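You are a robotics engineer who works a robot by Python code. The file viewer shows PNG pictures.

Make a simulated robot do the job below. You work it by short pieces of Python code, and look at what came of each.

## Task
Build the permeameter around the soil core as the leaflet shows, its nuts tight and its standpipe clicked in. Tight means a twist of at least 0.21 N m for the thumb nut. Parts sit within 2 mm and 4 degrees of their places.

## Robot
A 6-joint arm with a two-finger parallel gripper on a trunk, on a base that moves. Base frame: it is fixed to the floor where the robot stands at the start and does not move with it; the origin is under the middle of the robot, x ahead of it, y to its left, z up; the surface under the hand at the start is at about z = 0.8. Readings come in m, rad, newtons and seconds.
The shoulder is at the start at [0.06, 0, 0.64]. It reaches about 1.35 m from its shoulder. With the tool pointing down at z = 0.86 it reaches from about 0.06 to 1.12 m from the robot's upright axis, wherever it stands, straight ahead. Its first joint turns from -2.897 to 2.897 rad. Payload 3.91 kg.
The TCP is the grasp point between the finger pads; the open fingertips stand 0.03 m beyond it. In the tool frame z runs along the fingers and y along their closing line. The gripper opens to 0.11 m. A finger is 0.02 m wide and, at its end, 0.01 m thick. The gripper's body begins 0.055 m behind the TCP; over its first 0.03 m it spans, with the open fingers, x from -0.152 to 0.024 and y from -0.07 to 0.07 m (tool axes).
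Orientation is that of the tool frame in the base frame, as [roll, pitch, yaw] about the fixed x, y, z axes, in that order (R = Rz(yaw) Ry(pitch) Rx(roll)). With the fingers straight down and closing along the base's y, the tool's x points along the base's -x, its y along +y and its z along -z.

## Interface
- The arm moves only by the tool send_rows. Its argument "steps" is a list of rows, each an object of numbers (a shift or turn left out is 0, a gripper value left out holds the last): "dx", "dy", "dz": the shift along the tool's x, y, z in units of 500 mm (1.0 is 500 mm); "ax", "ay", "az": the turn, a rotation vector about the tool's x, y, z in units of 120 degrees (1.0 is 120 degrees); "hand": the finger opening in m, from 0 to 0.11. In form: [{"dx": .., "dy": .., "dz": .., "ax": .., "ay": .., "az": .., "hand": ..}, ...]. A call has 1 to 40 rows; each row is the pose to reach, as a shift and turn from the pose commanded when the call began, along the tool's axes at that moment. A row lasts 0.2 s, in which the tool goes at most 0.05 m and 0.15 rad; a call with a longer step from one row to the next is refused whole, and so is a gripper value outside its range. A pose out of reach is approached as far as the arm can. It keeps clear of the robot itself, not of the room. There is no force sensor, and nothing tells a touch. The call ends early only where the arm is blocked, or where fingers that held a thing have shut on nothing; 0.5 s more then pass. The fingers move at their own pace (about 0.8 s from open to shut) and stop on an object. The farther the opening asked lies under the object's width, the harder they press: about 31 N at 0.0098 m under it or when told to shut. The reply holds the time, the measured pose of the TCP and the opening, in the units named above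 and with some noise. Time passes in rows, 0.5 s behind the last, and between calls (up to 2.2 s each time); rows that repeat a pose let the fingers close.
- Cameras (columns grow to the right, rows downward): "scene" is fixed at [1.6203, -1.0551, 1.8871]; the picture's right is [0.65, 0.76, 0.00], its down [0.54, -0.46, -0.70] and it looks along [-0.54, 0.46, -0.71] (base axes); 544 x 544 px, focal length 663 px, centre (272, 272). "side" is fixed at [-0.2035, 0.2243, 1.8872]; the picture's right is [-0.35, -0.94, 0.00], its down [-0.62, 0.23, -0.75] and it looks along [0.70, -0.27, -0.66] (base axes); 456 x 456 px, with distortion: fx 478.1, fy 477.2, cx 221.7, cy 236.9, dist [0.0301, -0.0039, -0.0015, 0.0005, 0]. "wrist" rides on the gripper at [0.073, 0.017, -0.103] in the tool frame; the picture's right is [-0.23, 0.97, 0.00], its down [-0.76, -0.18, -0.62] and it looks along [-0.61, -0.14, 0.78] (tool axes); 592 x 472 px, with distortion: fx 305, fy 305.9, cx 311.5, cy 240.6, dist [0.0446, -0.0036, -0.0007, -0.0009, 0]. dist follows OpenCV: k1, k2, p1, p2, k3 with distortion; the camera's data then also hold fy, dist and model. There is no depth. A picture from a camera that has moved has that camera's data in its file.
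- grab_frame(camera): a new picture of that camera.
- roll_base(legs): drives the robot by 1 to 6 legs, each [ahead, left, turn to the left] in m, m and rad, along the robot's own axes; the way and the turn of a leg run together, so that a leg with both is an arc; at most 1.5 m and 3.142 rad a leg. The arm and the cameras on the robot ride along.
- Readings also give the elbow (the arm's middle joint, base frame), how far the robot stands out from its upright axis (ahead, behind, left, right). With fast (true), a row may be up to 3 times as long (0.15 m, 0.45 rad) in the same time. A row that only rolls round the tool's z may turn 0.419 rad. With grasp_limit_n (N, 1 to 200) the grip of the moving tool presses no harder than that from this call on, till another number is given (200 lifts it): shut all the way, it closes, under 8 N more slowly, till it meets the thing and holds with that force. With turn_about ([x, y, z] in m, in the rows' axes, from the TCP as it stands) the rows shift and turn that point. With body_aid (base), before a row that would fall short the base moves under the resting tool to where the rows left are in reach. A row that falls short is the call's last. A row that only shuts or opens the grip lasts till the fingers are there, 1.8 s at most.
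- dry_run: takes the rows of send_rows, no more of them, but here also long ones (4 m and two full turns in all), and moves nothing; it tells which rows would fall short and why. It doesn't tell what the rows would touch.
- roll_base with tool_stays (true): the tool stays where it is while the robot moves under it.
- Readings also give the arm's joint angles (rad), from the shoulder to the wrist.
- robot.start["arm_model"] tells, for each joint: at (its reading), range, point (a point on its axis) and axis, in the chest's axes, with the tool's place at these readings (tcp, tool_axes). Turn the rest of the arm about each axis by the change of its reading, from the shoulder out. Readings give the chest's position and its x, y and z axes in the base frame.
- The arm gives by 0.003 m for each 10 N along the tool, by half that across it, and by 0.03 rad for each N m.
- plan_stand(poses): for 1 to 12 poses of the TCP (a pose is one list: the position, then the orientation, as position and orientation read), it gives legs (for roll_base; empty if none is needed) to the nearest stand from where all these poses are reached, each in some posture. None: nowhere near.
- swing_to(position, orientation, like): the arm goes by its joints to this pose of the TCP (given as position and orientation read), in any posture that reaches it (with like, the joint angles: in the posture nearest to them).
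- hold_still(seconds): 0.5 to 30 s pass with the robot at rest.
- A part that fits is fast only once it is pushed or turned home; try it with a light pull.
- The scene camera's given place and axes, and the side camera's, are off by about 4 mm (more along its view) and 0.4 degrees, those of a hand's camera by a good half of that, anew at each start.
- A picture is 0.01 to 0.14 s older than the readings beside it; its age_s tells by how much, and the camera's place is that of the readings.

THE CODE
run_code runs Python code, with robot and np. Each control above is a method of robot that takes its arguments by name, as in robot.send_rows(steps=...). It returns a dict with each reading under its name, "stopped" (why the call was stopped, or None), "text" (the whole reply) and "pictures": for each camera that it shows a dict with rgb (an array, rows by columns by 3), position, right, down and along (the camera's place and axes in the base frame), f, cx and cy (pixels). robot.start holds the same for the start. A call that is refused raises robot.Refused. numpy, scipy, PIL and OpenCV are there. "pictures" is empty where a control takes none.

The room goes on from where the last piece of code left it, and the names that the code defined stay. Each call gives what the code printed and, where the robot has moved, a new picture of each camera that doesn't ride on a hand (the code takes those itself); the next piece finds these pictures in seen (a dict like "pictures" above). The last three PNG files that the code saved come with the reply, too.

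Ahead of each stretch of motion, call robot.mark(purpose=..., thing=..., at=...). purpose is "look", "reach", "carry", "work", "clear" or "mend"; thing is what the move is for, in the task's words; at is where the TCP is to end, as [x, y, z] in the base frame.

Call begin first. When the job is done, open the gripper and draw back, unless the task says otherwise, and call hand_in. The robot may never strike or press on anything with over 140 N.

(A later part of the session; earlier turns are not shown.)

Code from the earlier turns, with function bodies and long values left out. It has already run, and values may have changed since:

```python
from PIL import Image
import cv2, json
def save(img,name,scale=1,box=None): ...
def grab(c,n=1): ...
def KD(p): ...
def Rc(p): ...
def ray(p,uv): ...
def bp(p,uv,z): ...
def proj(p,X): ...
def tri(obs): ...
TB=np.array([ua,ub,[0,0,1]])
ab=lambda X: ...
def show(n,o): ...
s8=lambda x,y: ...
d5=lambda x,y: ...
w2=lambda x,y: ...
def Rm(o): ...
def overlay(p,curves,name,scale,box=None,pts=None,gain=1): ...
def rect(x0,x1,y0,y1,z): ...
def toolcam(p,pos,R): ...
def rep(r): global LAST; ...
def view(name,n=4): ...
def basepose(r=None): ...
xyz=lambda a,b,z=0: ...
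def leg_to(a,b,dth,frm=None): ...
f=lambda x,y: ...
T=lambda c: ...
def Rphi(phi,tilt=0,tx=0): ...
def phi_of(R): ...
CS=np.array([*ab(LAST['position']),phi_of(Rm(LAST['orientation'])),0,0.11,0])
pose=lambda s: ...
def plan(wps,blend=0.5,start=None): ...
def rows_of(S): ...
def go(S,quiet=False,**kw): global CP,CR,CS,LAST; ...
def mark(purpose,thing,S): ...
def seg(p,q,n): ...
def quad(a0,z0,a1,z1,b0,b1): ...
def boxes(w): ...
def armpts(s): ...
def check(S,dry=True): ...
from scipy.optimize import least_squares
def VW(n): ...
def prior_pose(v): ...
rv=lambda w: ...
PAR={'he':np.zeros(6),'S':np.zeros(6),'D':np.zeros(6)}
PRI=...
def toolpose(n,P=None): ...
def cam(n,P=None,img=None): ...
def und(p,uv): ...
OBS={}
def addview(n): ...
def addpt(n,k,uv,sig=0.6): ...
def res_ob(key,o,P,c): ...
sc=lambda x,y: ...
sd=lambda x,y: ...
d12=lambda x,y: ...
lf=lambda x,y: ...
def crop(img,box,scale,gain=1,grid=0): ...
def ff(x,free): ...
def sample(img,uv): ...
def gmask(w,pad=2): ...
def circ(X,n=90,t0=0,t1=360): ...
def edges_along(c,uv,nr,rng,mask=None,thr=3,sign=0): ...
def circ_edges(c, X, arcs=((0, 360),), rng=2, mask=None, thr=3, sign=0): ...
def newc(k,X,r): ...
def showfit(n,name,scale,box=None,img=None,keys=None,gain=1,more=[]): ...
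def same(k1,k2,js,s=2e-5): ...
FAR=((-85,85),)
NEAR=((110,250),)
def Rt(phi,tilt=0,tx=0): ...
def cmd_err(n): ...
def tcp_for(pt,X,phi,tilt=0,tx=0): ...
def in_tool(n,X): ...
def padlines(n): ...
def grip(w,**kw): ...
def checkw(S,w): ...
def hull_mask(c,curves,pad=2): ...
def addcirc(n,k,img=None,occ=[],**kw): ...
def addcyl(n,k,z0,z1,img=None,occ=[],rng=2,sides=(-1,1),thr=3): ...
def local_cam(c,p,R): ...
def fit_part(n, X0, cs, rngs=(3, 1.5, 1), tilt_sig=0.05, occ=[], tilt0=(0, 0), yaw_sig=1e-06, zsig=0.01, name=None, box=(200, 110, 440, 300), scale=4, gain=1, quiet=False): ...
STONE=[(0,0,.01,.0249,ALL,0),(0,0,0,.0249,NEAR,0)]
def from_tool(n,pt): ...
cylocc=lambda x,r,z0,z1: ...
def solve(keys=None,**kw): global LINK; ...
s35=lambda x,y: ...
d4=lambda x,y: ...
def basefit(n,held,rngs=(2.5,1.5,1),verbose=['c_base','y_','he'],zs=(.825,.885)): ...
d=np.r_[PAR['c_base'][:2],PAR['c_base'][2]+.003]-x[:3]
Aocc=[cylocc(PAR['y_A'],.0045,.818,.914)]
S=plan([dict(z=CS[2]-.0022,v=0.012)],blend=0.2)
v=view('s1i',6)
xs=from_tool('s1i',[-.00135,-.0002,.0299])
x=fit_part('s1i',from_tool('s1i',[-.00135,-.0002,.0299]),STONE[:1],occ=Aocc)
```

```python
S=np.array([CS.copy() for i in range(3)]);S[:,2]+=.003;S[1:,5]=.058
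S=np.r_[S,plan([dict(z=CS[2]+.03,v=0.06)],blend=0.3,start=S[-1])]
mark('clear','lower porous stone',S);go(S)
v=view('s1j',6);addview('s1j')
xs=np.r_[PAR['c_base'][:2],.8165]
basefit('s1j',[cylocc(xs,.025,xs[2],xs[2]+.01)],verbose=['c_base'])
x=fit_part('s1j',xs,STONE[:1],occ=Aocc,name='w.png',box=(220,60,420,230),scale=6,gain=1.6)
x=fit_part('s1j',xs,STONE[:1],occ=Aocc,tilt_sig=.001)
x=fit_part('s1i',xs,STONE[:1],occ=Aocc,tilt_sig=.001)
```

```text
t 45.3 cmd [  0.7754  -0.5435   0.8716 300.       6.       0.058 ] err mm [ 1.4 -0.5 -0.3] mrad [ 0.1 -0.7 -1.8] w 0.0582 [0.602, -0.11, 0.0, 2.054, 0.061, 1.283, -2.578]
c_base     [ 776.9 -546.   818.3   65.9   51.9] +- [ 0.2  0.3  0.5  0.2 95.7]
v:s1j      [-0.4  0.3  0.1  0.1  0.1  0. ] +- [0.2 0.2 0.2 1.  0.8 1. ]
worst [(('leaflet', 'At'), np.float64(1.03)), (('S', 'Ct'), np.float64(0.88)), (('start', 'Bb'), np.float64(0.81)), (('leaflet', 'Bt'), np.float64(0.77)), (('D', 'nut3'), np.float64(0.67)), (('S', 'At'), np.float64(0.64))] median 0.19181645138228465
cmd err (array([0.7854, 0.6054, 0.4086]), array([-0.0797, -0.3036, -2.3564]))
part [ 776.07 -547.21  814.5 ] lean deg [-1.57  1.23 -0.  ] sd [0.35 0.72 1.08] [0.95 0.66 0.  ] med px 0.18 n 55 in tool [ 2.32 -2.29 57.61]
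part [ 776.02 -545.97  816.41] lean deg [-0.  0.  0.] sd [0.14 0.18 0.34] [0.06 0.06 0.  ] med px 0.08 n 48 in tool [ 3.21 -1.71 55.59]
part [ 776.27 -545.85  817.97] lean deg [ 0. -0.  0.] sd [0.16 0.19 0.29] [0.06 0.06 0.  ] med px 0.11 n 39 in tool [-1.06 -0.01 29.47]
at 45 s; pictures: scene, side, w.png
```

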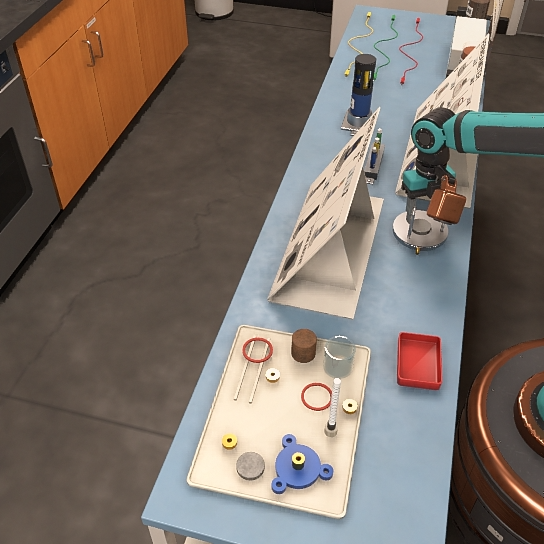

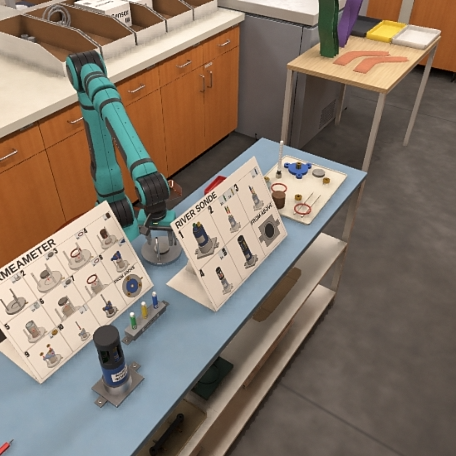

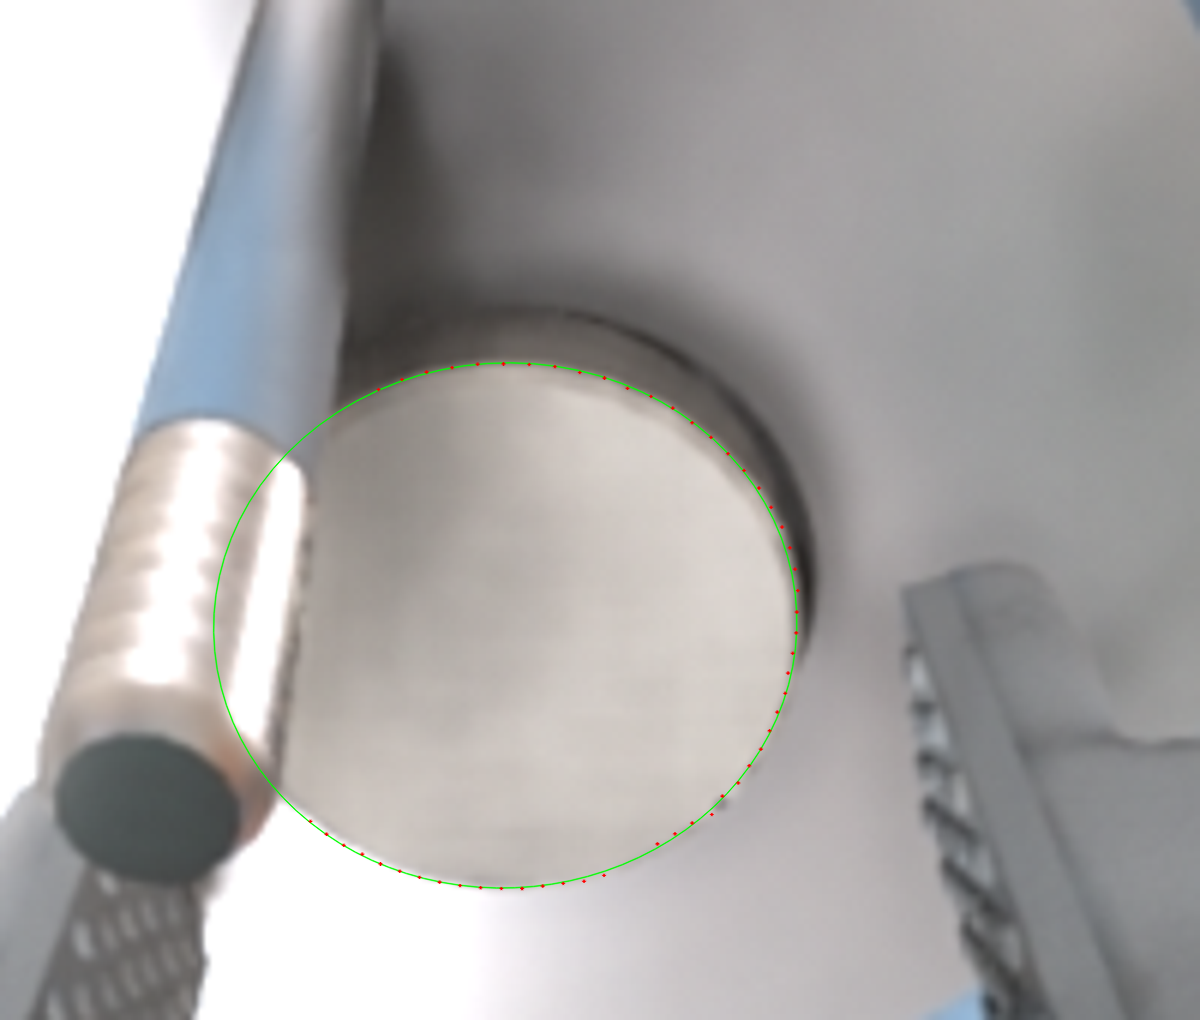

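```python
S=plan([dict(z=0.962,v=0.15)],blend=0.4);mark('clear','lower porous stone',S);go(S)
v=view('s1k',12);addview('s1k');v['S']=grab('scene',12);v['D']=grab('side',4)
basefit('s1k',[cylocc(xs,.025,xs[2],xs[2]+.01)],verbose=['c_base'])
x=fit_part('s1k',xs,STONE[:1],occ=Aocc,rngs=(2,1,.7))
x=fit_part('s1k',xs,STONE[:1],occ=Aocc,tilt_sig=.001,rngs=(2,1,.7))
def ortho(n,c0,z,half,px=700,img=None,gain=1):
    c=cam(n,img=img);g=np.linspace(-half,half,px);A_,B_=np.meshgrid(g,-g)
    uv=proj(c,np.c_[A_.ravel()+c0[0],B_.ravel()+c0[1],np.full(px*px,z)]).reshape(px,px,2)
    return np.clip(cv2.remap(c['rgb'].astype(np.float32),(uv[...,0]-.5).astype(np.float32),(uv[...,1]-.5).astype(np.float32),cv2.INTER_CUBIC)*gain,0,255).astype(np.uint8)
B=PAR['c_base']
def ring_on(a,half,r,col=(0,255,0),off=(0,0)):
    px=a.shape[0];s=(px-1)/2/half
    for t in np.radians(np.arange(0,360,10)): cv2.circle(a,(int(16*((px-1)/2+s*(off[0]+r*np.cos(t)))),int(16*((px-1)/2-s*(off[1]+r*np.sin(t))))),16,col,-1,cv2.LINE_AA,4)
    return a
Image.fromarray(np.vstack([np.hstack([ring_on(ortho(n,B,B[2],.033,600,gain=1.3),.033,.026) for n in ns]) for ns in(('s1e','s1k'),('s1f','s1j'))])).save('o.png')
save(v['S']['rgb'],'c.png',16,(388,200,452,256))
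```

```text
t 47.1 cmd [  0.7754  -0.5435   0.962  300.       6.       0.058 ] err mm [0.7 0.8 1.5] mrad [-1.7 -1.6 -1.8] w 0.0582 [0.602, -0.141, 0.0, 1.915, 0.059, 1.454, -2.567]
c_base     [ 777.  -546.2  818.1   66.    16.9] +- [ 0.2  0.3  0.5  0.2 92. ]
v:s1k      [-0.7  0.3 -0.3  0.3  0.4 -0. ] +- [0.2 0.2 0.3 0.9 0.9 0.9]
worst [(('leaflet', 'At'), np.float64(1.03)), (('S', 'Ct'), np.float64(0.95)), (('leaflet', 'Bt'), np.float64(0.85)), (('start', 'Bb'), np.float64(0.82)), (('D', 'nut3'), np.float64(0.67)), (('start', 'Ab'), np.float64(0.64))] median 0.19148037282469207
cmd err (array([-0.2212,  0.8097,  0.9034]), array([-0.8006, -1.0403, -2.5515]))
part [ 775.54 -546.36  816.1 ] lean deg [-0.75  3.06 -0.  ] sd [0.2  0.43 0.87] [0.99 0.98 0.  ] med px 0.11 n 68 in tool [ 12.13  -1.61 146.34]
part [ 775.92 -546.18  816.3 ] lean deg [-0.    0.01  0.  ] sd [0.12 0.22 0.67] [0.06 0.06 0.  ] med px 0.27 n 62 in tool [ 12.08  -1.19 146.15]
at 47 s; pictures: scene, side, o.png, c.png
```

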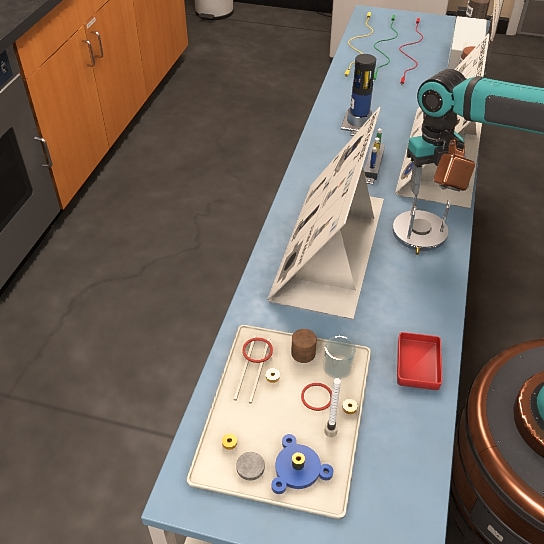

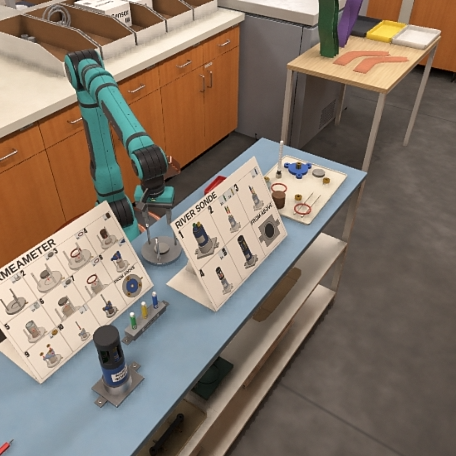

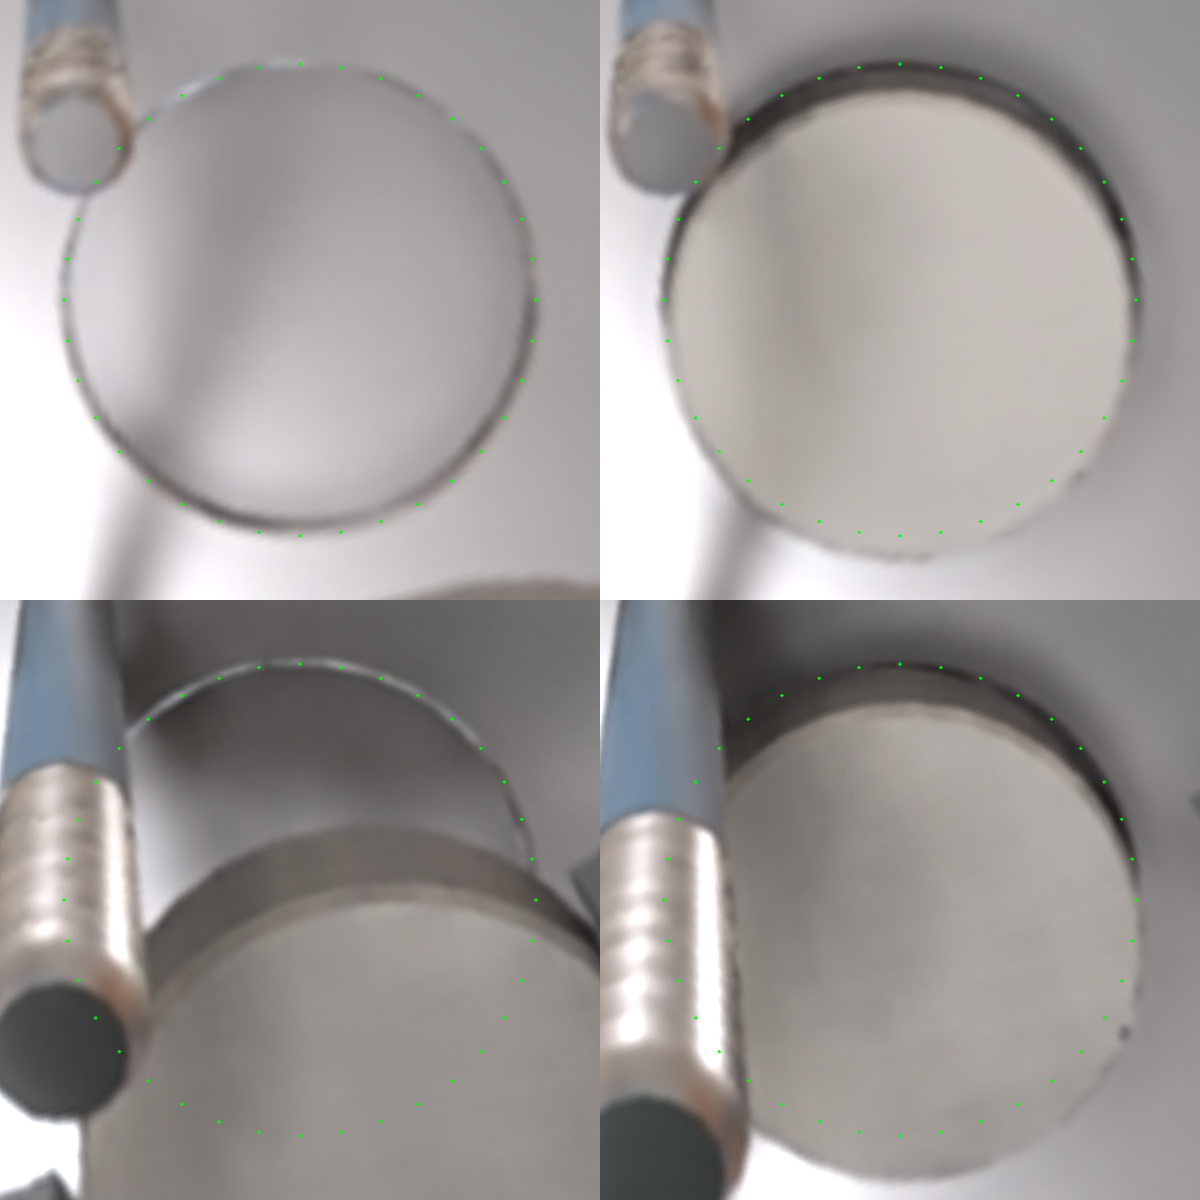

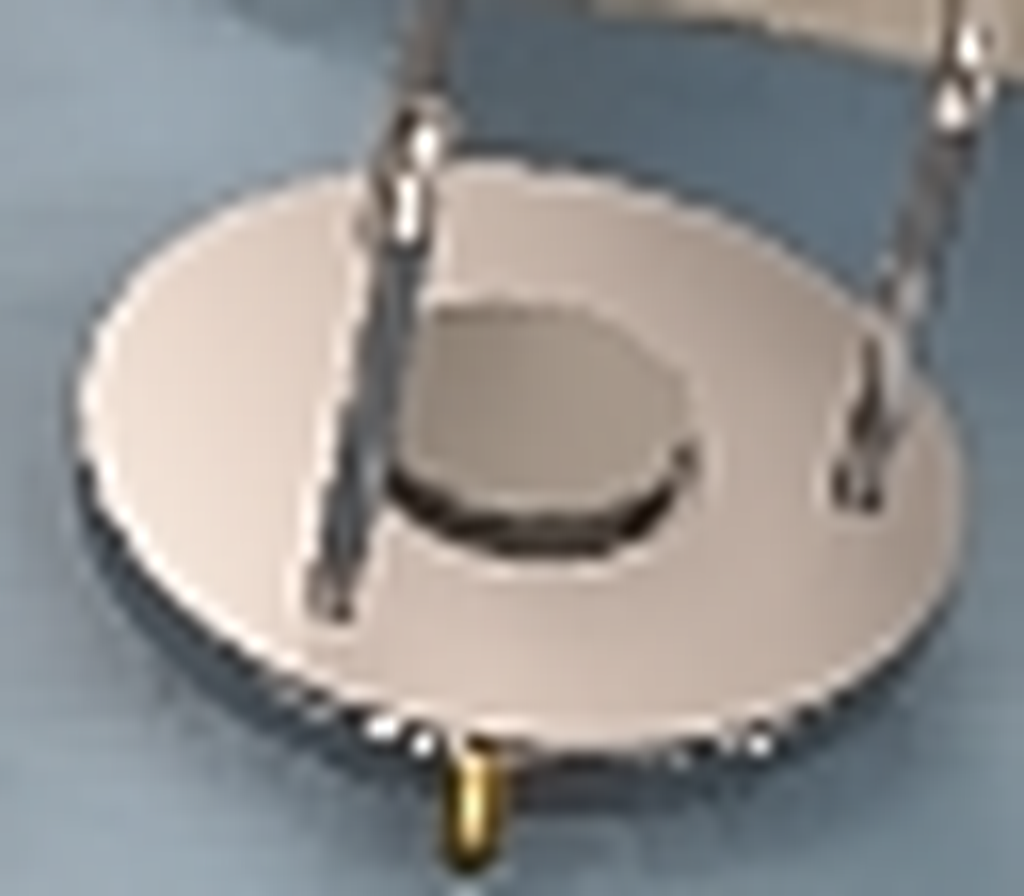

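```python
def fit_multi(vs,X0,cs,rngs=(2,1.2,.8),tilt_sig=0.1,tilt0=(0,0),name=None,half=.04,gain=1.2,yaw_sig=1e-6,zsig=.01,yaw0=0):
    # vs: list of (view,img,occluders)
    C=[cam(n,img=im) for n,im,o in vs];Mk=[hull_mask(c,o,1)|(0 if n in('S','D') else gmask(VW(n)['width'])) for c,(n,im,o) in zip(C,vs)]
    x=np.r_[X0[:3],tilt0,yaw0];xi=x.copy();RR=lambda x:rv([x[3],x[4],0])@rv([0,0,x[5]])
    for rng in rngs:
        U=[[circ_edges(local_cam(c,x[:3],RR(x)),np.array(k[:4]),arcs=k[4],rng=rng,mask=m,sign=k[5]) for k in cs] for c,m in zip(C,Mk)]
        N=[[und(c,u) if len(u) else None for u in Uc] for c,Uc in zip(C,U)]
        def f(x):
            out=[]
            for c,Nc in zip(C,N):
                q=local_cam(c,x[:3],RR(x));out+=[res_ob((0,'k'),dict(t='circ',n=nn,sig=1),{'k':np.r_[k[:4],0]},q) for k,nn in zip(cs,Nc) if nn is not None]
            return np.concatenate(out)
        def g(x):
            r=f(x);r=np.sign(r)*.4*np.sqrt(np.log1p((r/.4)**2))/.5
            return np.r_[r,(x[3:5]-xi[3:5])/tilt_sig,(x[5]-xi[5])/yaw_sig,(x[2]-xi[2])/zsig]
        s=least_squares(g,x,x_scale=[1e-3]*3+[.02]*3);x=s.x
    sd=np.sqrt(np.diag(np.linalg.inv(s.jac.T@s.jac)))
    print('part',np.round(x[:3]*1000,2),'off base',np.round((x[:3]-PAR['c_base'][:3])*1000,2),'lean',np.round(np.degrees(x[3:]),2),'sd',np.round(sd[:3]*1000,2),np.round(np.degrees(sd[3:]),2),'med px %.2f'%np.median(np.abs(f(x))),'n',len(f(x)),'cost %.1f'%s.cost)
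    if name:
        T_=[]
        for c,Uc in zip(C,U):
            ctr=x[:3]+[0,0,np.mean([k[2] for k in cs])];u0=proj(c,ctr);h=int(half*c['f']/((ctr-c['position'])@c['along']));box=(int(u0[0])-h,int(u0[1])-h,int(u0[0])+h,int(u0[1])+h);sc_=600.01/(2*h)
            a=overlay(c,[x[:3]+circ(k)@RR(x).T for k in cs],None,sc_,box,gain=gain)
            for uv in (np.concatenate(Uc)-box[:2])*sc_-.5: cv2.circle(a,tuple(np.round(uv*16).astype(int).tolist()),18,(255,0,0),-1,cv2.LINE_AA,4)
            T_.append(a[:600,:600])
        if len(T_)%2:T_.append(T_[0]*0)
        Image.fromarray(np.vstack([np.hstack(T_[i:i+2]) for i in range(0,len(T_),2)])).save(name)
    return x
studocc=[cylocc(PAR['y_'+k],.0045,.818,.914) for k in 'ABC']
v=VW('s1k');vs=[('s1j',None,Aocc),('s1k',None,Aocc),('S',v['S'],studocc),('D',v['D'],studocc)]
x=fit_multi(vs,xs,STONE[:1],name='o.png')
x=fit_multi(vs[:3],xs,STONE[:1]);x=fit_multi(vs[:3],xs,STONE[:1],tilt_sig=1e-4)
x=fit_multi(vs[:2],xs,STONE[:1]);x=fit_multi(vs[:2],xs,STONE[:1],tilt_sig=1e-4)
Image.fromarray(np.hstack([ring_on(ortho(n,B,B[2],.031,700,gain=1.9),.031,.0263) for n in ('s1i','s1k')])).save('o2.png')
```

```text
part [ 775.67 -546.31  816.04] off base [-1.34 -0.13 -2.1 ] lean [-0.46  1.99 -0.  ] sd [0.1  0.15 0.24] [0.3  0.44 0.  ] med px 0.17 n 153 cost 16.2
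part [ 775.65 -546.3   816.06] off base [-1.37 -0.12 -2.09] lean [-0.44  2.09  0.  ] sd [0.1  0.15 0.25] [0.31 0.45 0.  ] med px 0.17 n 139 cost 15.0
part [ 775.98 -546.16  816.2 ] off base [-1.03  0.02 -1.94] lean [-0.  0. -0.] sd [0.07 0.09 0.18] [0.01 0.01 0.  ] med px 0.19 n 133 cost 17.2
part [ 775.69 -546.4   815.89] off base [-1.32 -0.22 -2.25] lean [-0.6   2.12  0.  ] sd [0.11 0.19 0.32] [0.35 0.46 0.  ] med px 0.16 n 123 cost 12.9
part [ 776.   -546.14  816.25] off base [-1.02  0.04 -1.89] lean [-0.  0.  0.] sd [0.07 0.1  0.21] [0.01 0.01 0.  ] med px 0.19 n 113 cost 15.0
at 47 s; pictures: o.png, o2.png
```

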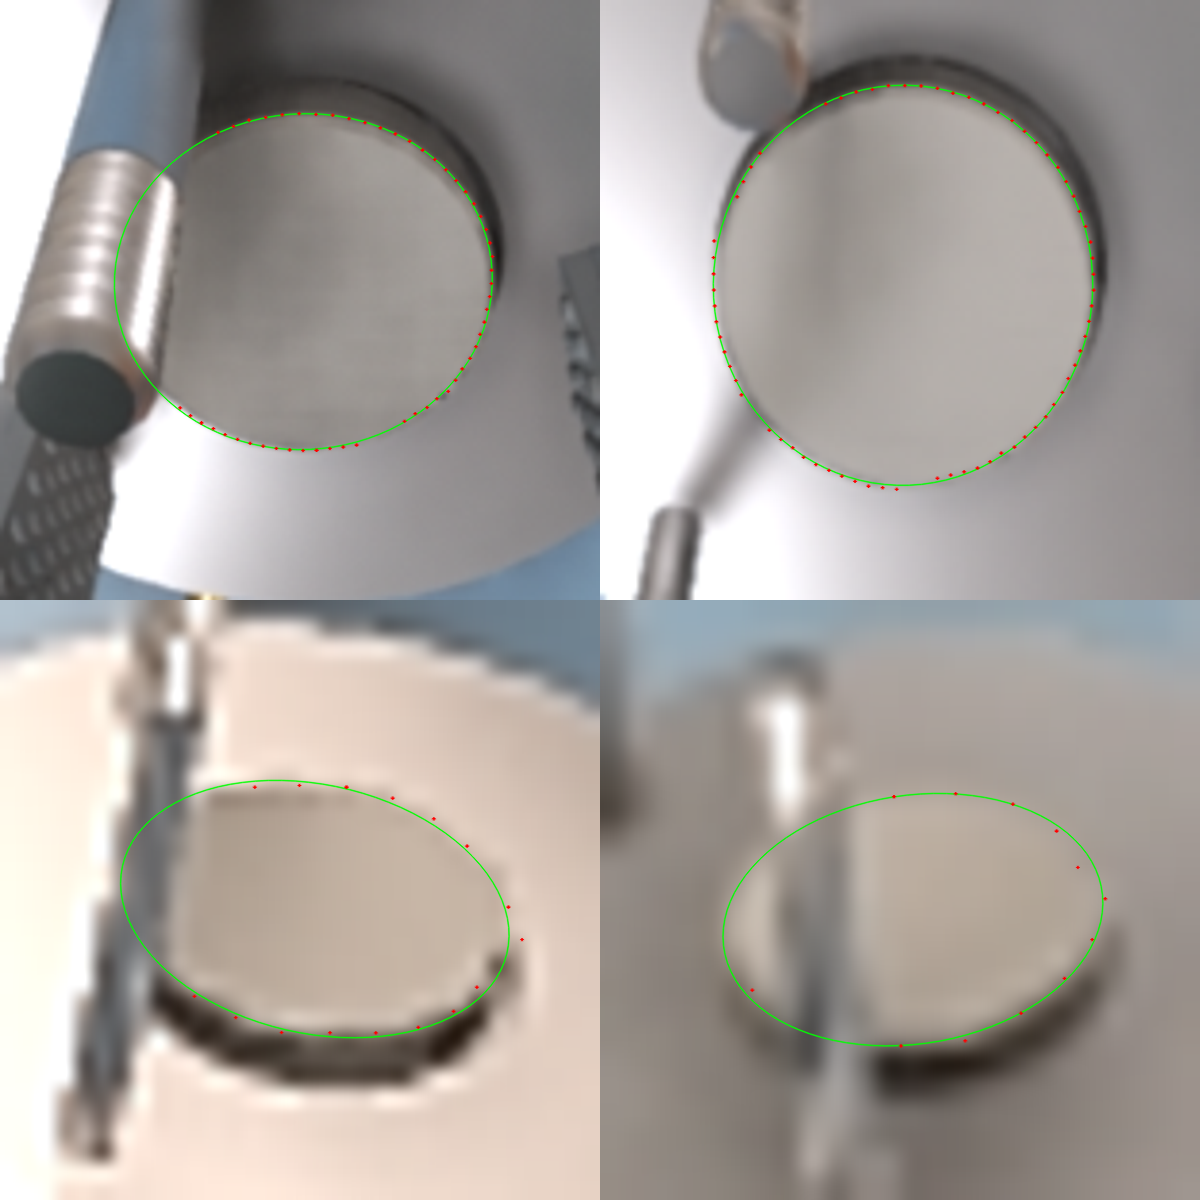

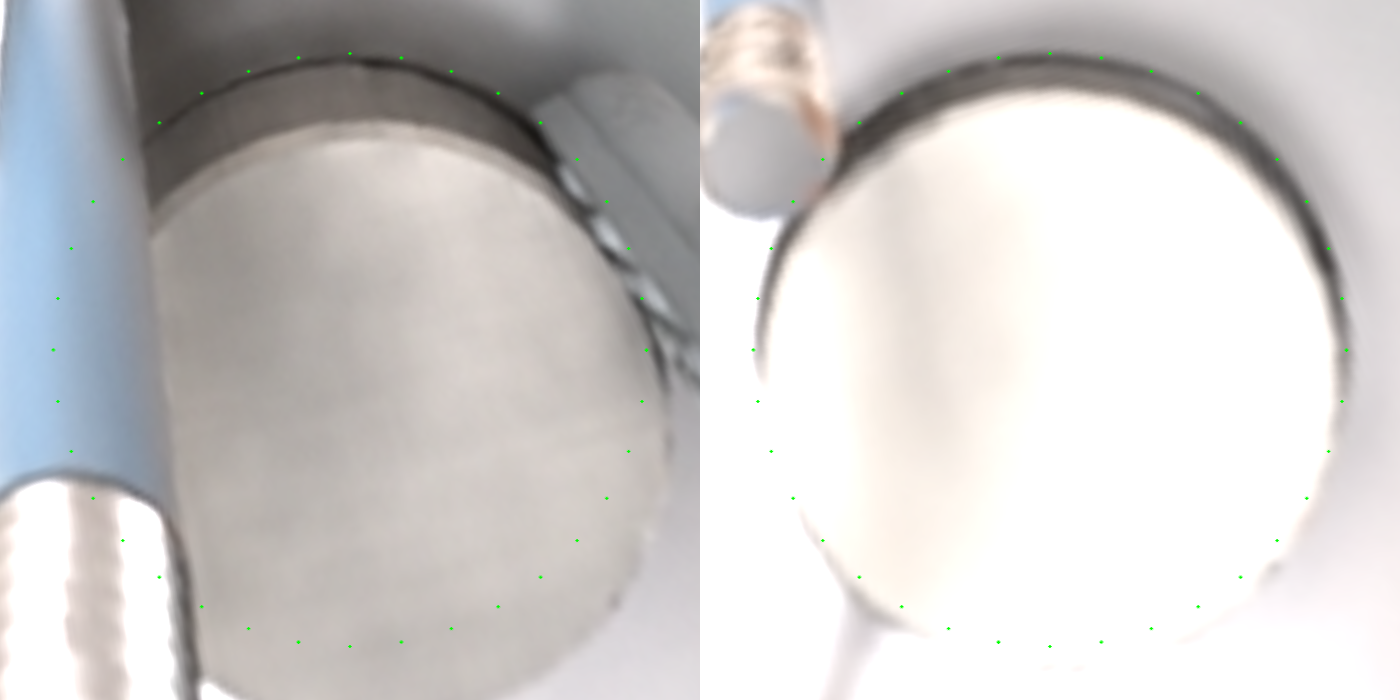

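```python
print(PAR['c_rAo'],PAR['c_core'])
RA=PAR['c_rAo'][:3]-[0,0,.003]
pA=tcp_for([-.001,0,.026],RA,300,6)-[.0004,.0012,.0005]
S=plan([dict(p=(0.785,-0.98,0.965),hand=0.07),dict(p=(0.66,-1.045,0.96),hand=0.076),dict(p=pA+[.005,-.004,.095],hand=0.078),dict(p=pA+[0,0,.03],v=0.15)]);check(S)
S2_=S[-1:].copy();S2_[:,2]-=.03;check(S2_,dry=False)
```

```text
[ 0.4914 -1.0032  0.8178  0.0309  0.0576] [ 0.5821 -0.9815  0.8566  0.0249 -0.0121]
22 rows {'L2': (0.037, 'forearm', 21), 'L1': (0.069, 'cam', 0), 'pipe': (0.053, 'cop', 16), 'studs': (0.019, 'fing-', 1), 'tall': (0.013, 'fing+', 20)} maxL 0.908 j6 [-146.  -95.] every row is in reach
1 rows {'L2': (0.027, 'forearm', 0), 'L1': (0.382, 'forearm', 0), 'pipe': (0.075, 'cop', 0), 'studs': (0.321, 'forearm', 0), 'tall': (0.016, 'fing+', 0)} maxL 0.875 j6 [-103. -103.]
at 47 s; pictures: scene, side
```

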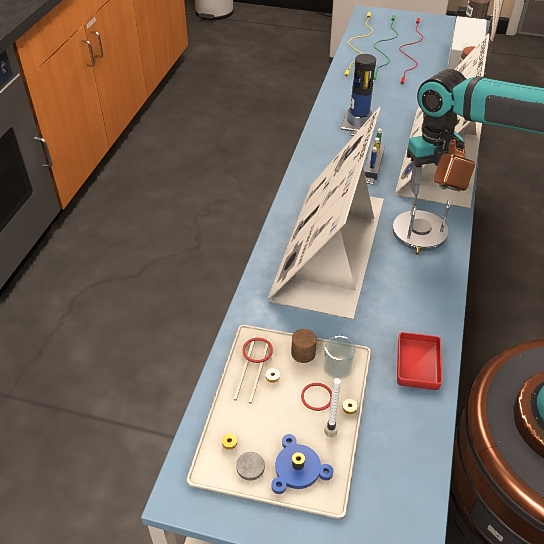

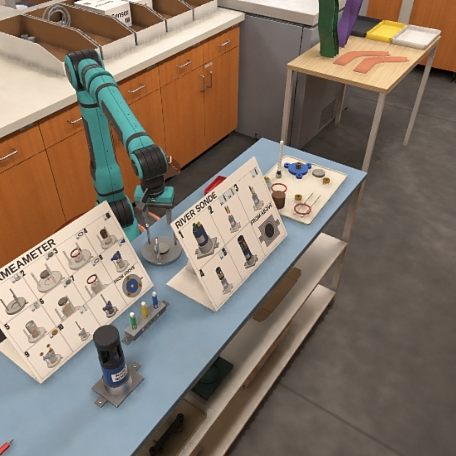

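```python
S=plan([dict(p=(0.785,-0.98,0.968),hand=0.07),dict(p=(0.66,-1.045,0.965),hand=0.074),dict(p=pA+[.002,-.003,.1]),dict(p=pA+[0,0,.015],v=0.15)]);check(S)
robot.mark(purpose='reach',thing='lower O-ring',at=(pA@TB).tolist());go(S)
v=view('r1a',6);addview('r1a')
def trayfit(n,cs,rngs=(3,1.5,1),occ=[],verbose=[]):
    for rng in rngs:
        for k,arcs in cs: addcirc(n,k,arcs=arcs,rng=rng,occ=occ)
        _=solve(it=2,verbose=[k for k,_ in cs]+['v:'+n]+verbose if rng==rngs[-1] else False)
    print('cmd err',cmd_err(n))
newc('b_rAo',PAR['c_rAo'][:3]-[0,0,.003],.031);newc('b_rAi',PAR['c_rAo'][:3]-[0,0,.003],.0257)
same('c_rAo','b_rAo',(0,1,3));same('c_rAi','b_rAi',(0,1,3));same('b_rAo','b_rAi',(2,))
trayfit('r1a',[('c_rAo',FAR),('b_rAo',NEAR),('c_rAi',NEAR),('b_rAi',FAR),('c_nut1',FAR)],verbose=['he'])
print(in_tool('r1a',PAR['b_rAo']))
showfit('r1a','w.png',2.4,(0,0,592,342));
```

```text
23 rows {'L2': (0.032, 'forearm', 22), 'L1': (0.069, 'cam', 0), 'pipe': (0.058, 'cop', 16), 'studs': (0.019, 'fing-', 1), 'tall': (0.015, 'fing+', 20)} maxL 0.911 j6 [-146.  -95.] every row is in reach
t 53.0 cmd [  0.4892  -1.0011   0.8551 300.       6.       0.074 ] err mm [-0.7  0.9 -0.4] mrad [ 0.9 -0.1  4.2] w 0.0724 [-0.164, 0.332, 0.0, 1.546, 0.105, 1.286, -1.829]
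b_rAi      [  491.6 -1003.1   815.3    25.6    29.5] +- [  0.2   0.2   0.5   0.1 130.9]
b_rAo      [  491.6 -1003.1   815.3    31.      6.2] +- [  0.2   0.2   0.5   0.1 135.5]
c_nut1     [  536.9 -1056.9   821.2    13.7   118.1] +- [  0.2   0.2   0.4   0.2 119.3]
c_rAi      [  491.6 -1003.1   818.2    25.6    63.7] +- [  0.2   0.2   0.4   0.1 106. ]
c_rAo      [  491.6 -1003.1   818.2    31.    -38.2] +- [ 0.2  0.2  0.4  0.1 78.9]
he         [ 1.7  0.9  5.9 -2.  -4.7  2.4] +- [0.1 0.1 0.2 0.7 0.7 0.7]
v:r1a      [-0.2 -0.2 -0.1  0.4  0.  -0.5] +- [0.2 0.3 0.3 1.  1.  0.9]
worst [(('leaflet', 'At'), np.float64(1.04)), (('S', 'Ct'), np.float64(0.94)), (('leaflet', 'Bt'), np.float64(0.88)), (('start', 'Bb'), np.float64(0.82)), (('D', 'nut3'), np.float64(0.67)), (('start', 'Ab'), np.float64(0.63))] median 0.1906593348353086
cmd err (array([-0.6459,  1.5254, -0.3911]), array([ 1.6256, -0.8474,  2.5851]))
[-0.0005  0.0008  0.0396]
at 53 s; pictures: scene, side, w.png
```

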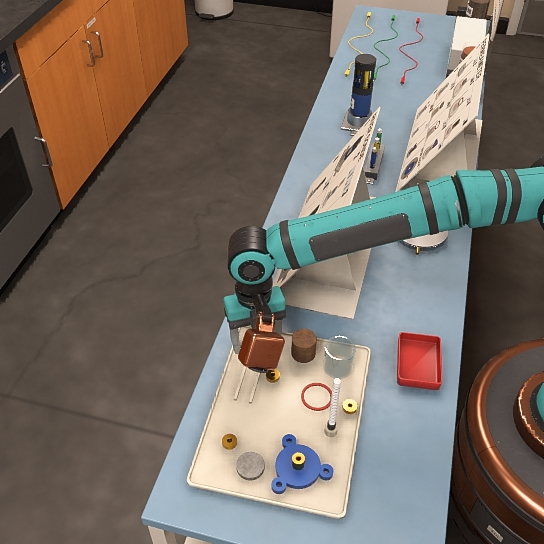

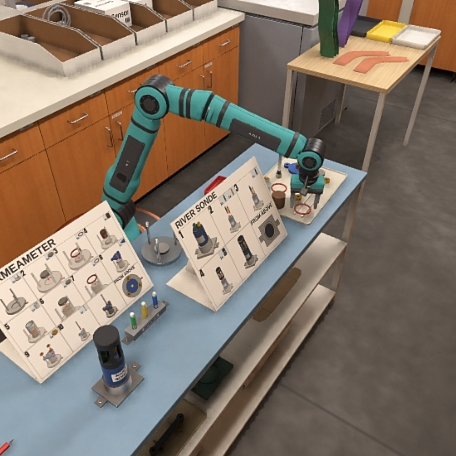

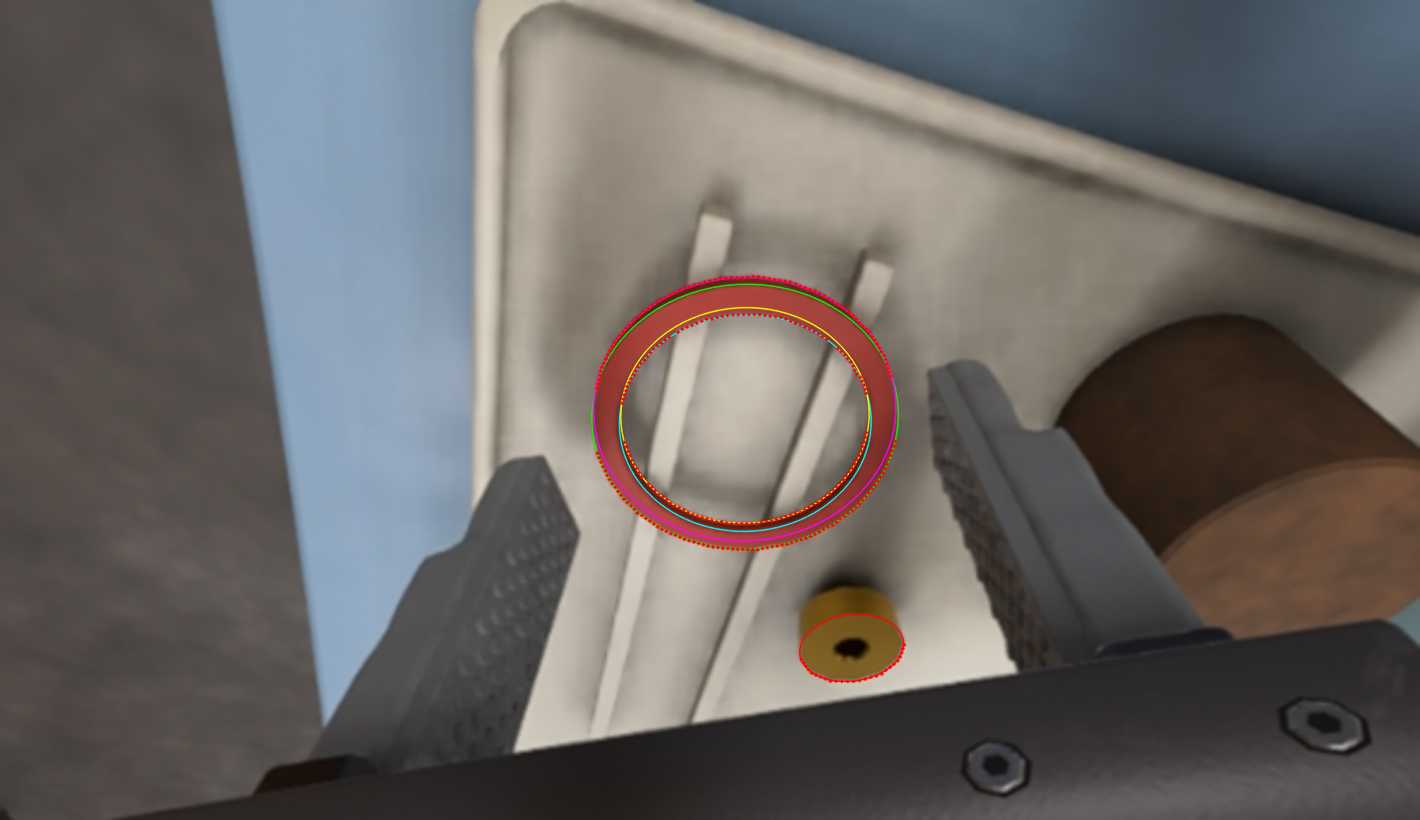

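```python
RING=[(0,0,.003,.031,FAR,0),(0,0,0,.031,NEAR,0),(0,0,.003,.0256,NEAR,0),(0,0,0,.0256,FAR,0)]
S=plan([dict(p=CS[:3]+[.0005,.0002,-.0145],v=0.04)],blend=0.3);go(S)
v=view('r1b',4);addview('r1b')
x=fit_part('r1b',PAR['b_rAo'],RING);t=in_tool('r1b',x)
if 0.0245<t[2]<0.0268:
    grip(0,grasp_limit_n=10)
    v=view('r1c',4);addview('r1c')
    x=fit_part('r1c',PAR['b_rAo'],RING,name='w.png');HR=in_tool('r1c',x)
```

```text
t 54.4 cmd [  0.4897  -1.0009   0.8406 300.       6.       0.074 ] err mm [ 0.3  2.9 -0.2] mrad [ 0.9 -0.1  4.2] w 0.0724 [-0.164, 0.335, 0.0, 1.567, 0.105, 1.26, -1.831]
part [  492.01 -1002.52   815.06] lean deg [-0.56 -0.07 -0.  ] sd [0.04 0.09 0.15] [0.16 0.15 0.  ] med px 0.10 n 296 in tool [-1.73 -0.66 26.3 ]
t 55.6 cmd [  0.4897  -1.0009   0.8406 300.       6.       0.    ] err mm [ 0.7  2.7 -0.3] mrad [1.4 5.  3.8] w 0.0608 [-0.164, 0.333, 0.0, 1.571, 0.103, 1.255, -1.831]
part [  492.2  -1002.04   815.19] lean deg [-0.54 -1.31 -0.  ] sd [0.04 0.1  0.16] [0.17 0.16 0.  ] med px 0.10 n 277 in tool [-1.51 -0.16 25.44]
at 56 s; pictures: scene, side, w.png
```

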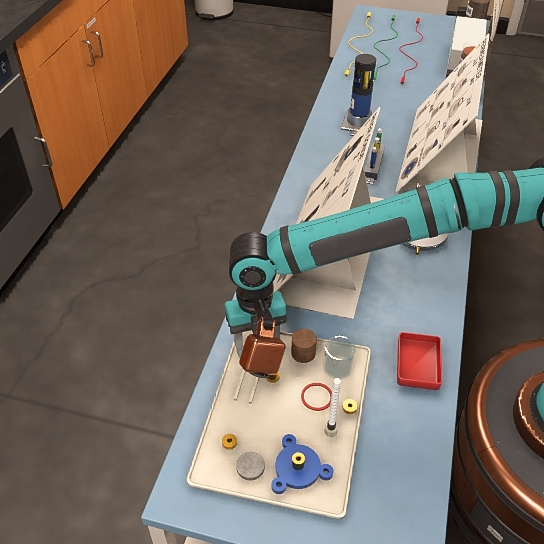

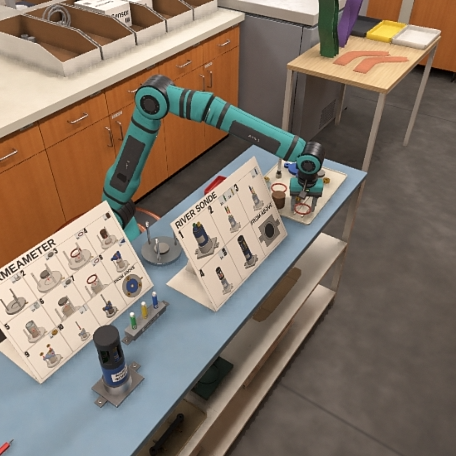

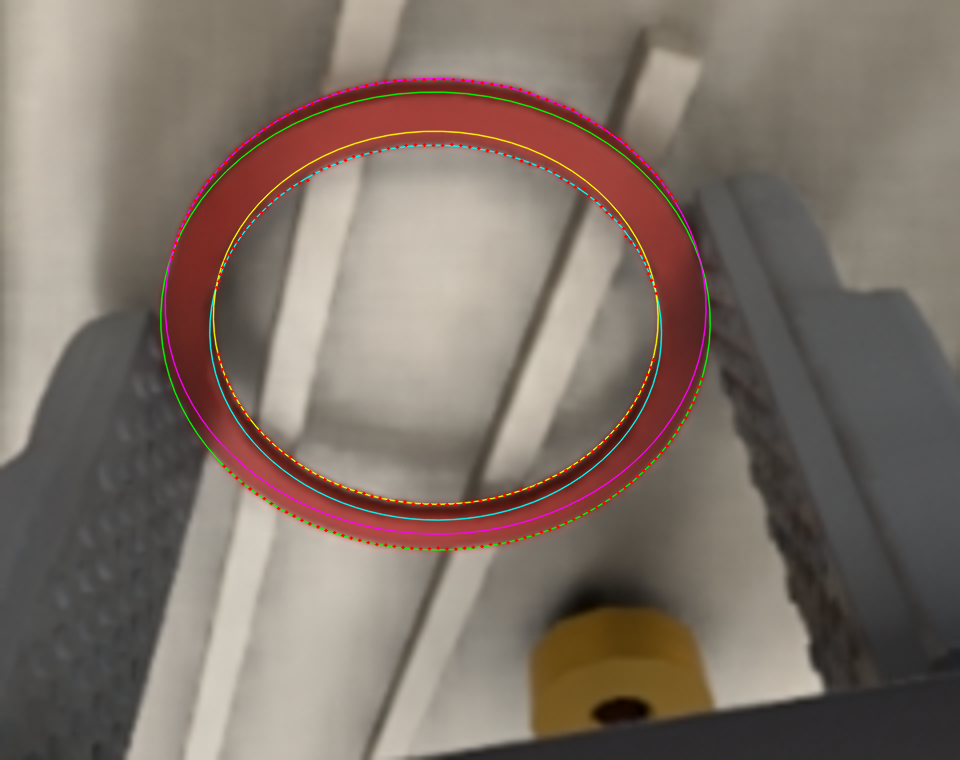

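```python
B=PAR['c_base']
pB=tcp_for(HR,[B[0],B[1],.862],300,6)-[0,.001,.001]
S=plan([dict(z=0.87,v=0.1),dict(p=(0.495,-1.01,0.94)),dict(p=(0.64,-1.045,0.968)),dict(p=(0.785,-0.98,0.972)),dict(p=(pB[0],pB[1],.972)),dict(T=0.2),dict(p=pB,v=0.13)]);checkw(S,.061)
robot.mark(purpose='carry',thing='lower O-ring',at=xyz(pB[0],pB[1],0.847).tolist());go(S)
v=view('r1d',8);addview('r1d');v['S']=grab('scene',4)
x=fit_part('r1d',from_tool('r1d',HR),RING,occ=Aocc)
basefit('r1d',[cylocc(x,.031,x[2],x[2]+.003)],verbose=['c_base'])
x=fit_part('r1d',from_tool('r1d',HR),RING,occ=Aocc,name='w.png',box=(200,50,440,290),scale=4.5,gain=1.3)
```

```text
27 rows {'L2': (0.028, 'forearm', 0), 'L1': (0.032, 'cam', 26), 'pipe': (0.058, 'cop', 5), 'studs': (0.01, 'fing+', 26), 'tall': (0.02, 'fing+', 2)} maxL 0.906 j6 [-147.  -95.] every row is in reach
t 62.1 cmd [  0.7751  -0.5435   0.8861 300.       6.       0.    ] err mm [0.4 0.1 1.7] mrad [ 0.1 -0.7  3.2] w 0.0608 [0.6, -0.115, 0.0, 2.03, 0.059, 1.314, -2.581]
part [ 777.04 -546.34  863.36] lean deg [-0.55 -1.55  0.  ] sd [0.08 0.14 0.22] [0.22 0.18 0.  ] med px 0.10 n 232 in tool [-1.36 -0.14 25.23]
c_base     [ 777.  -546.3  818.2   66.    11.6] +- [ 0.2  0.3  0.5  0.2 91.7]
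v:r1d      [-0.2  0.6 -0.3  0.4 -0.2  0.1] +- [0.2 0.2 0.2 1.  0.8 0.9]
worst [(('leaflet', 'At'), np.float64(1.07)), (('S', 'Ct'), np.float64(0.94)), (('leaflet', 'Bt'), np.float64(0.89)), (('start', 'Bb'), np.float64(0.82)), (('D', 'nut3'), np.float64(0.67)), (('tool', 'f4'), np.float64(0.63))] median 0.1889608797095205
cmd err (array([-0.1044,  1.3016,  1.869 ]), array([ 0.5605, -0.9154,  2.4068]))
part [ 776.85 -545.67  863.08] lean deg [-0.52 -1.56  0.  ] sd [0.09 0.15 0.23] [0.23 0.18 0.  ] med px 0.10 n 228 in tool [-1.34 -0.14 25.2 ]
at 62 s; pictures: scene, side, w.png
```

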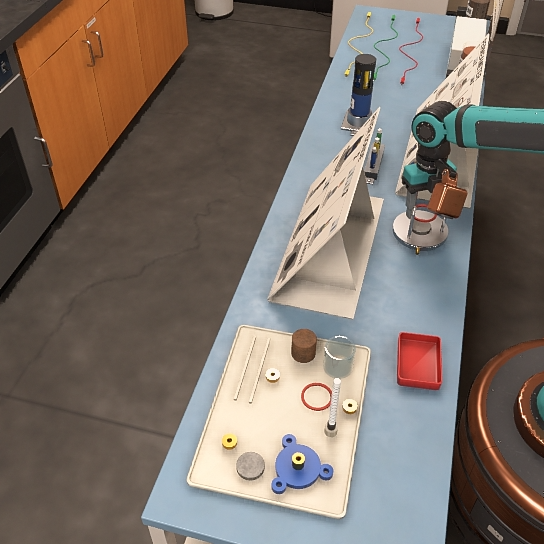

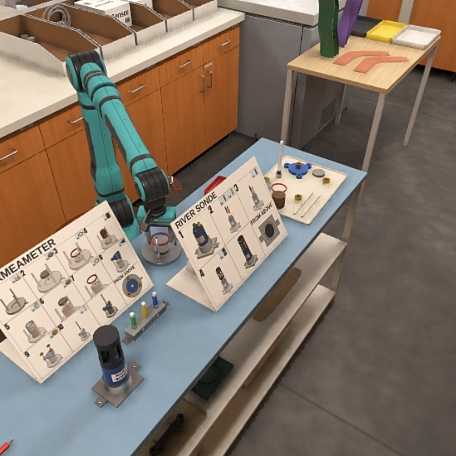

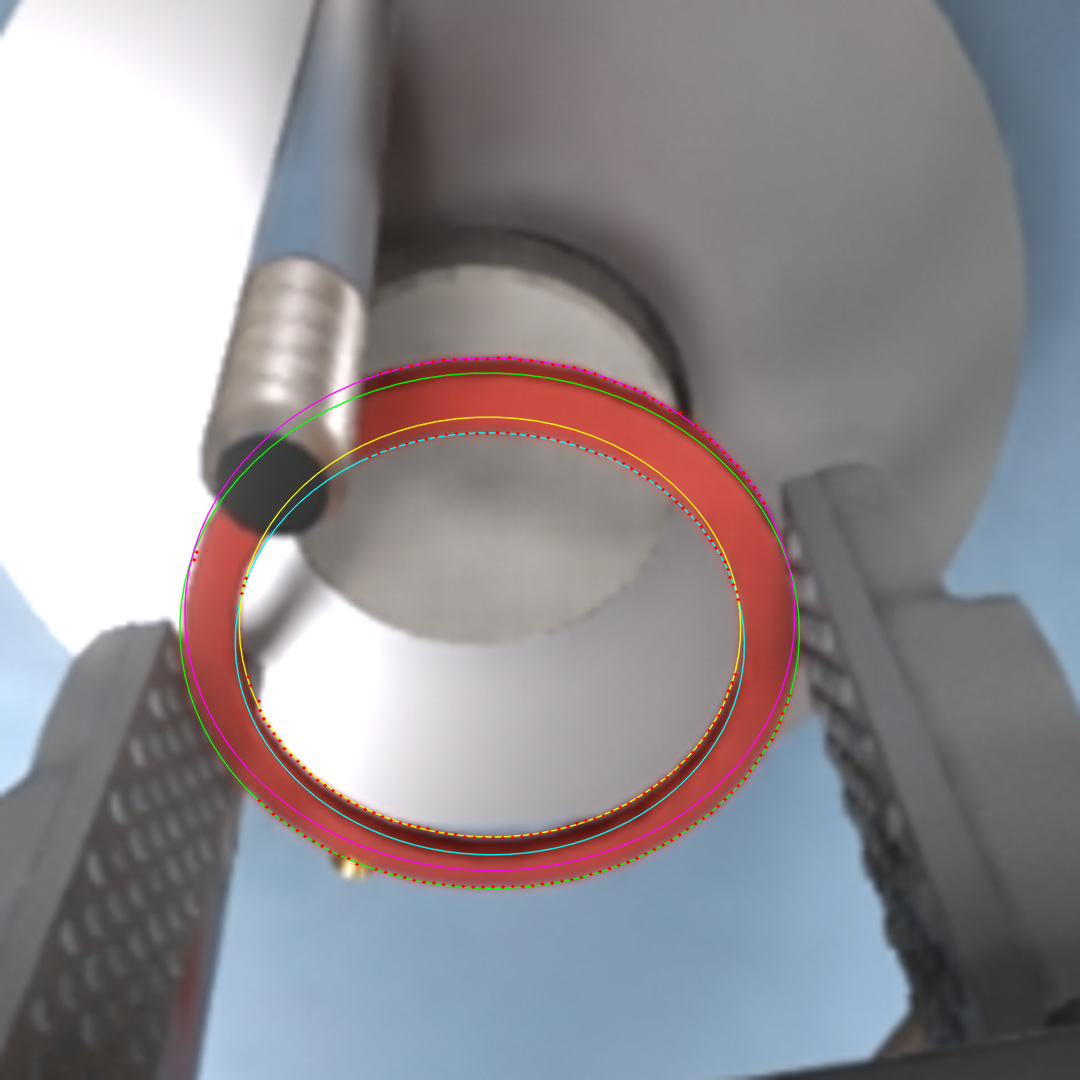

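```python
HR=np.array([-.0014,-.00015,.0253])
def step(name,d,H,model,r,h,v=0.05,occ=None,box=(200,90,440,300),n=6,pic='w.png',fitit=True):
    d=np.array(d)
    S=plan([dict(p=CS[:3]+d*[1,1,.4],v=v),dict(p=CS[:3]+d,v=v*.7)],blend=0.35);go(S,quiet=True)
    vw=view(name,n);addview(name);x=from_tool(name,H)
    basefit(name,[cylocc(x,r,x[2],x[2]+h)]+STACK,verbose=['c_base'])
    x=from_tool(name,H);print('held at',np.round(x*1000,2),'off base',np.round((x-PAR['c_base'][:3])*1000,2))
    if fitit: fit_part(name,x,model,occ=Aocc,name=pic,box=box,scale=4.5,gain=1.4,rngs=(1.5,1))
    return x
STACK=[]
x=step('r1e',np.array([.7762,-.5463,.8285])-x[:3],HR,RING,.031,.003)
```

```text
t 64.1 cmd [  0.7744  -0.5441   0.8516 300.       6.       0.    ] err mm [-0.3  1.2  0.2] mrad [ 0.1 -0.7  3.2] w 0.0608 
c_base     [ 777.1 -546.3  818.    66.1    4.8] +- [ 0.2  0.3  0.4  0.2 91.2]
v:r1e      [-0.1  0.2  0.5  0.  -0.  -0.1] +- [0.1 0.2 0.2 1.  0.8 0.9]
worst [(('leaflet', 'At'), np.float64(1.05)), (('S', 'Ct'), np.float64(0.95)), (('leaflet', 'Bt'), np.float64(0.86)), (('start', 'Bb'), np.float64(0.83)), (('r1e', 'y_B'), np.float64(0.71)), (('D', 'nut3'), np.float64(0.67))] median 0.19154064289598186
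cmd err (array([0.3091, 1.6568, 0.7053]), array([ 0.206 , -0.5549,  2.5993]))
held at [ 776.63 -546.02  827.25] off base [-0.44  0.33  9.2 ]
part [ 776.74 -546.11  827.09] lean deg [-0.84 -1.47  0.  ] sd [0.19 0.31 0.52] [0.41 0.3  0.  ] med px 0.14 n 170 in tool [-1.52 -0.1  25.47]
at 64 s; pictures: scene, side, w.png
```

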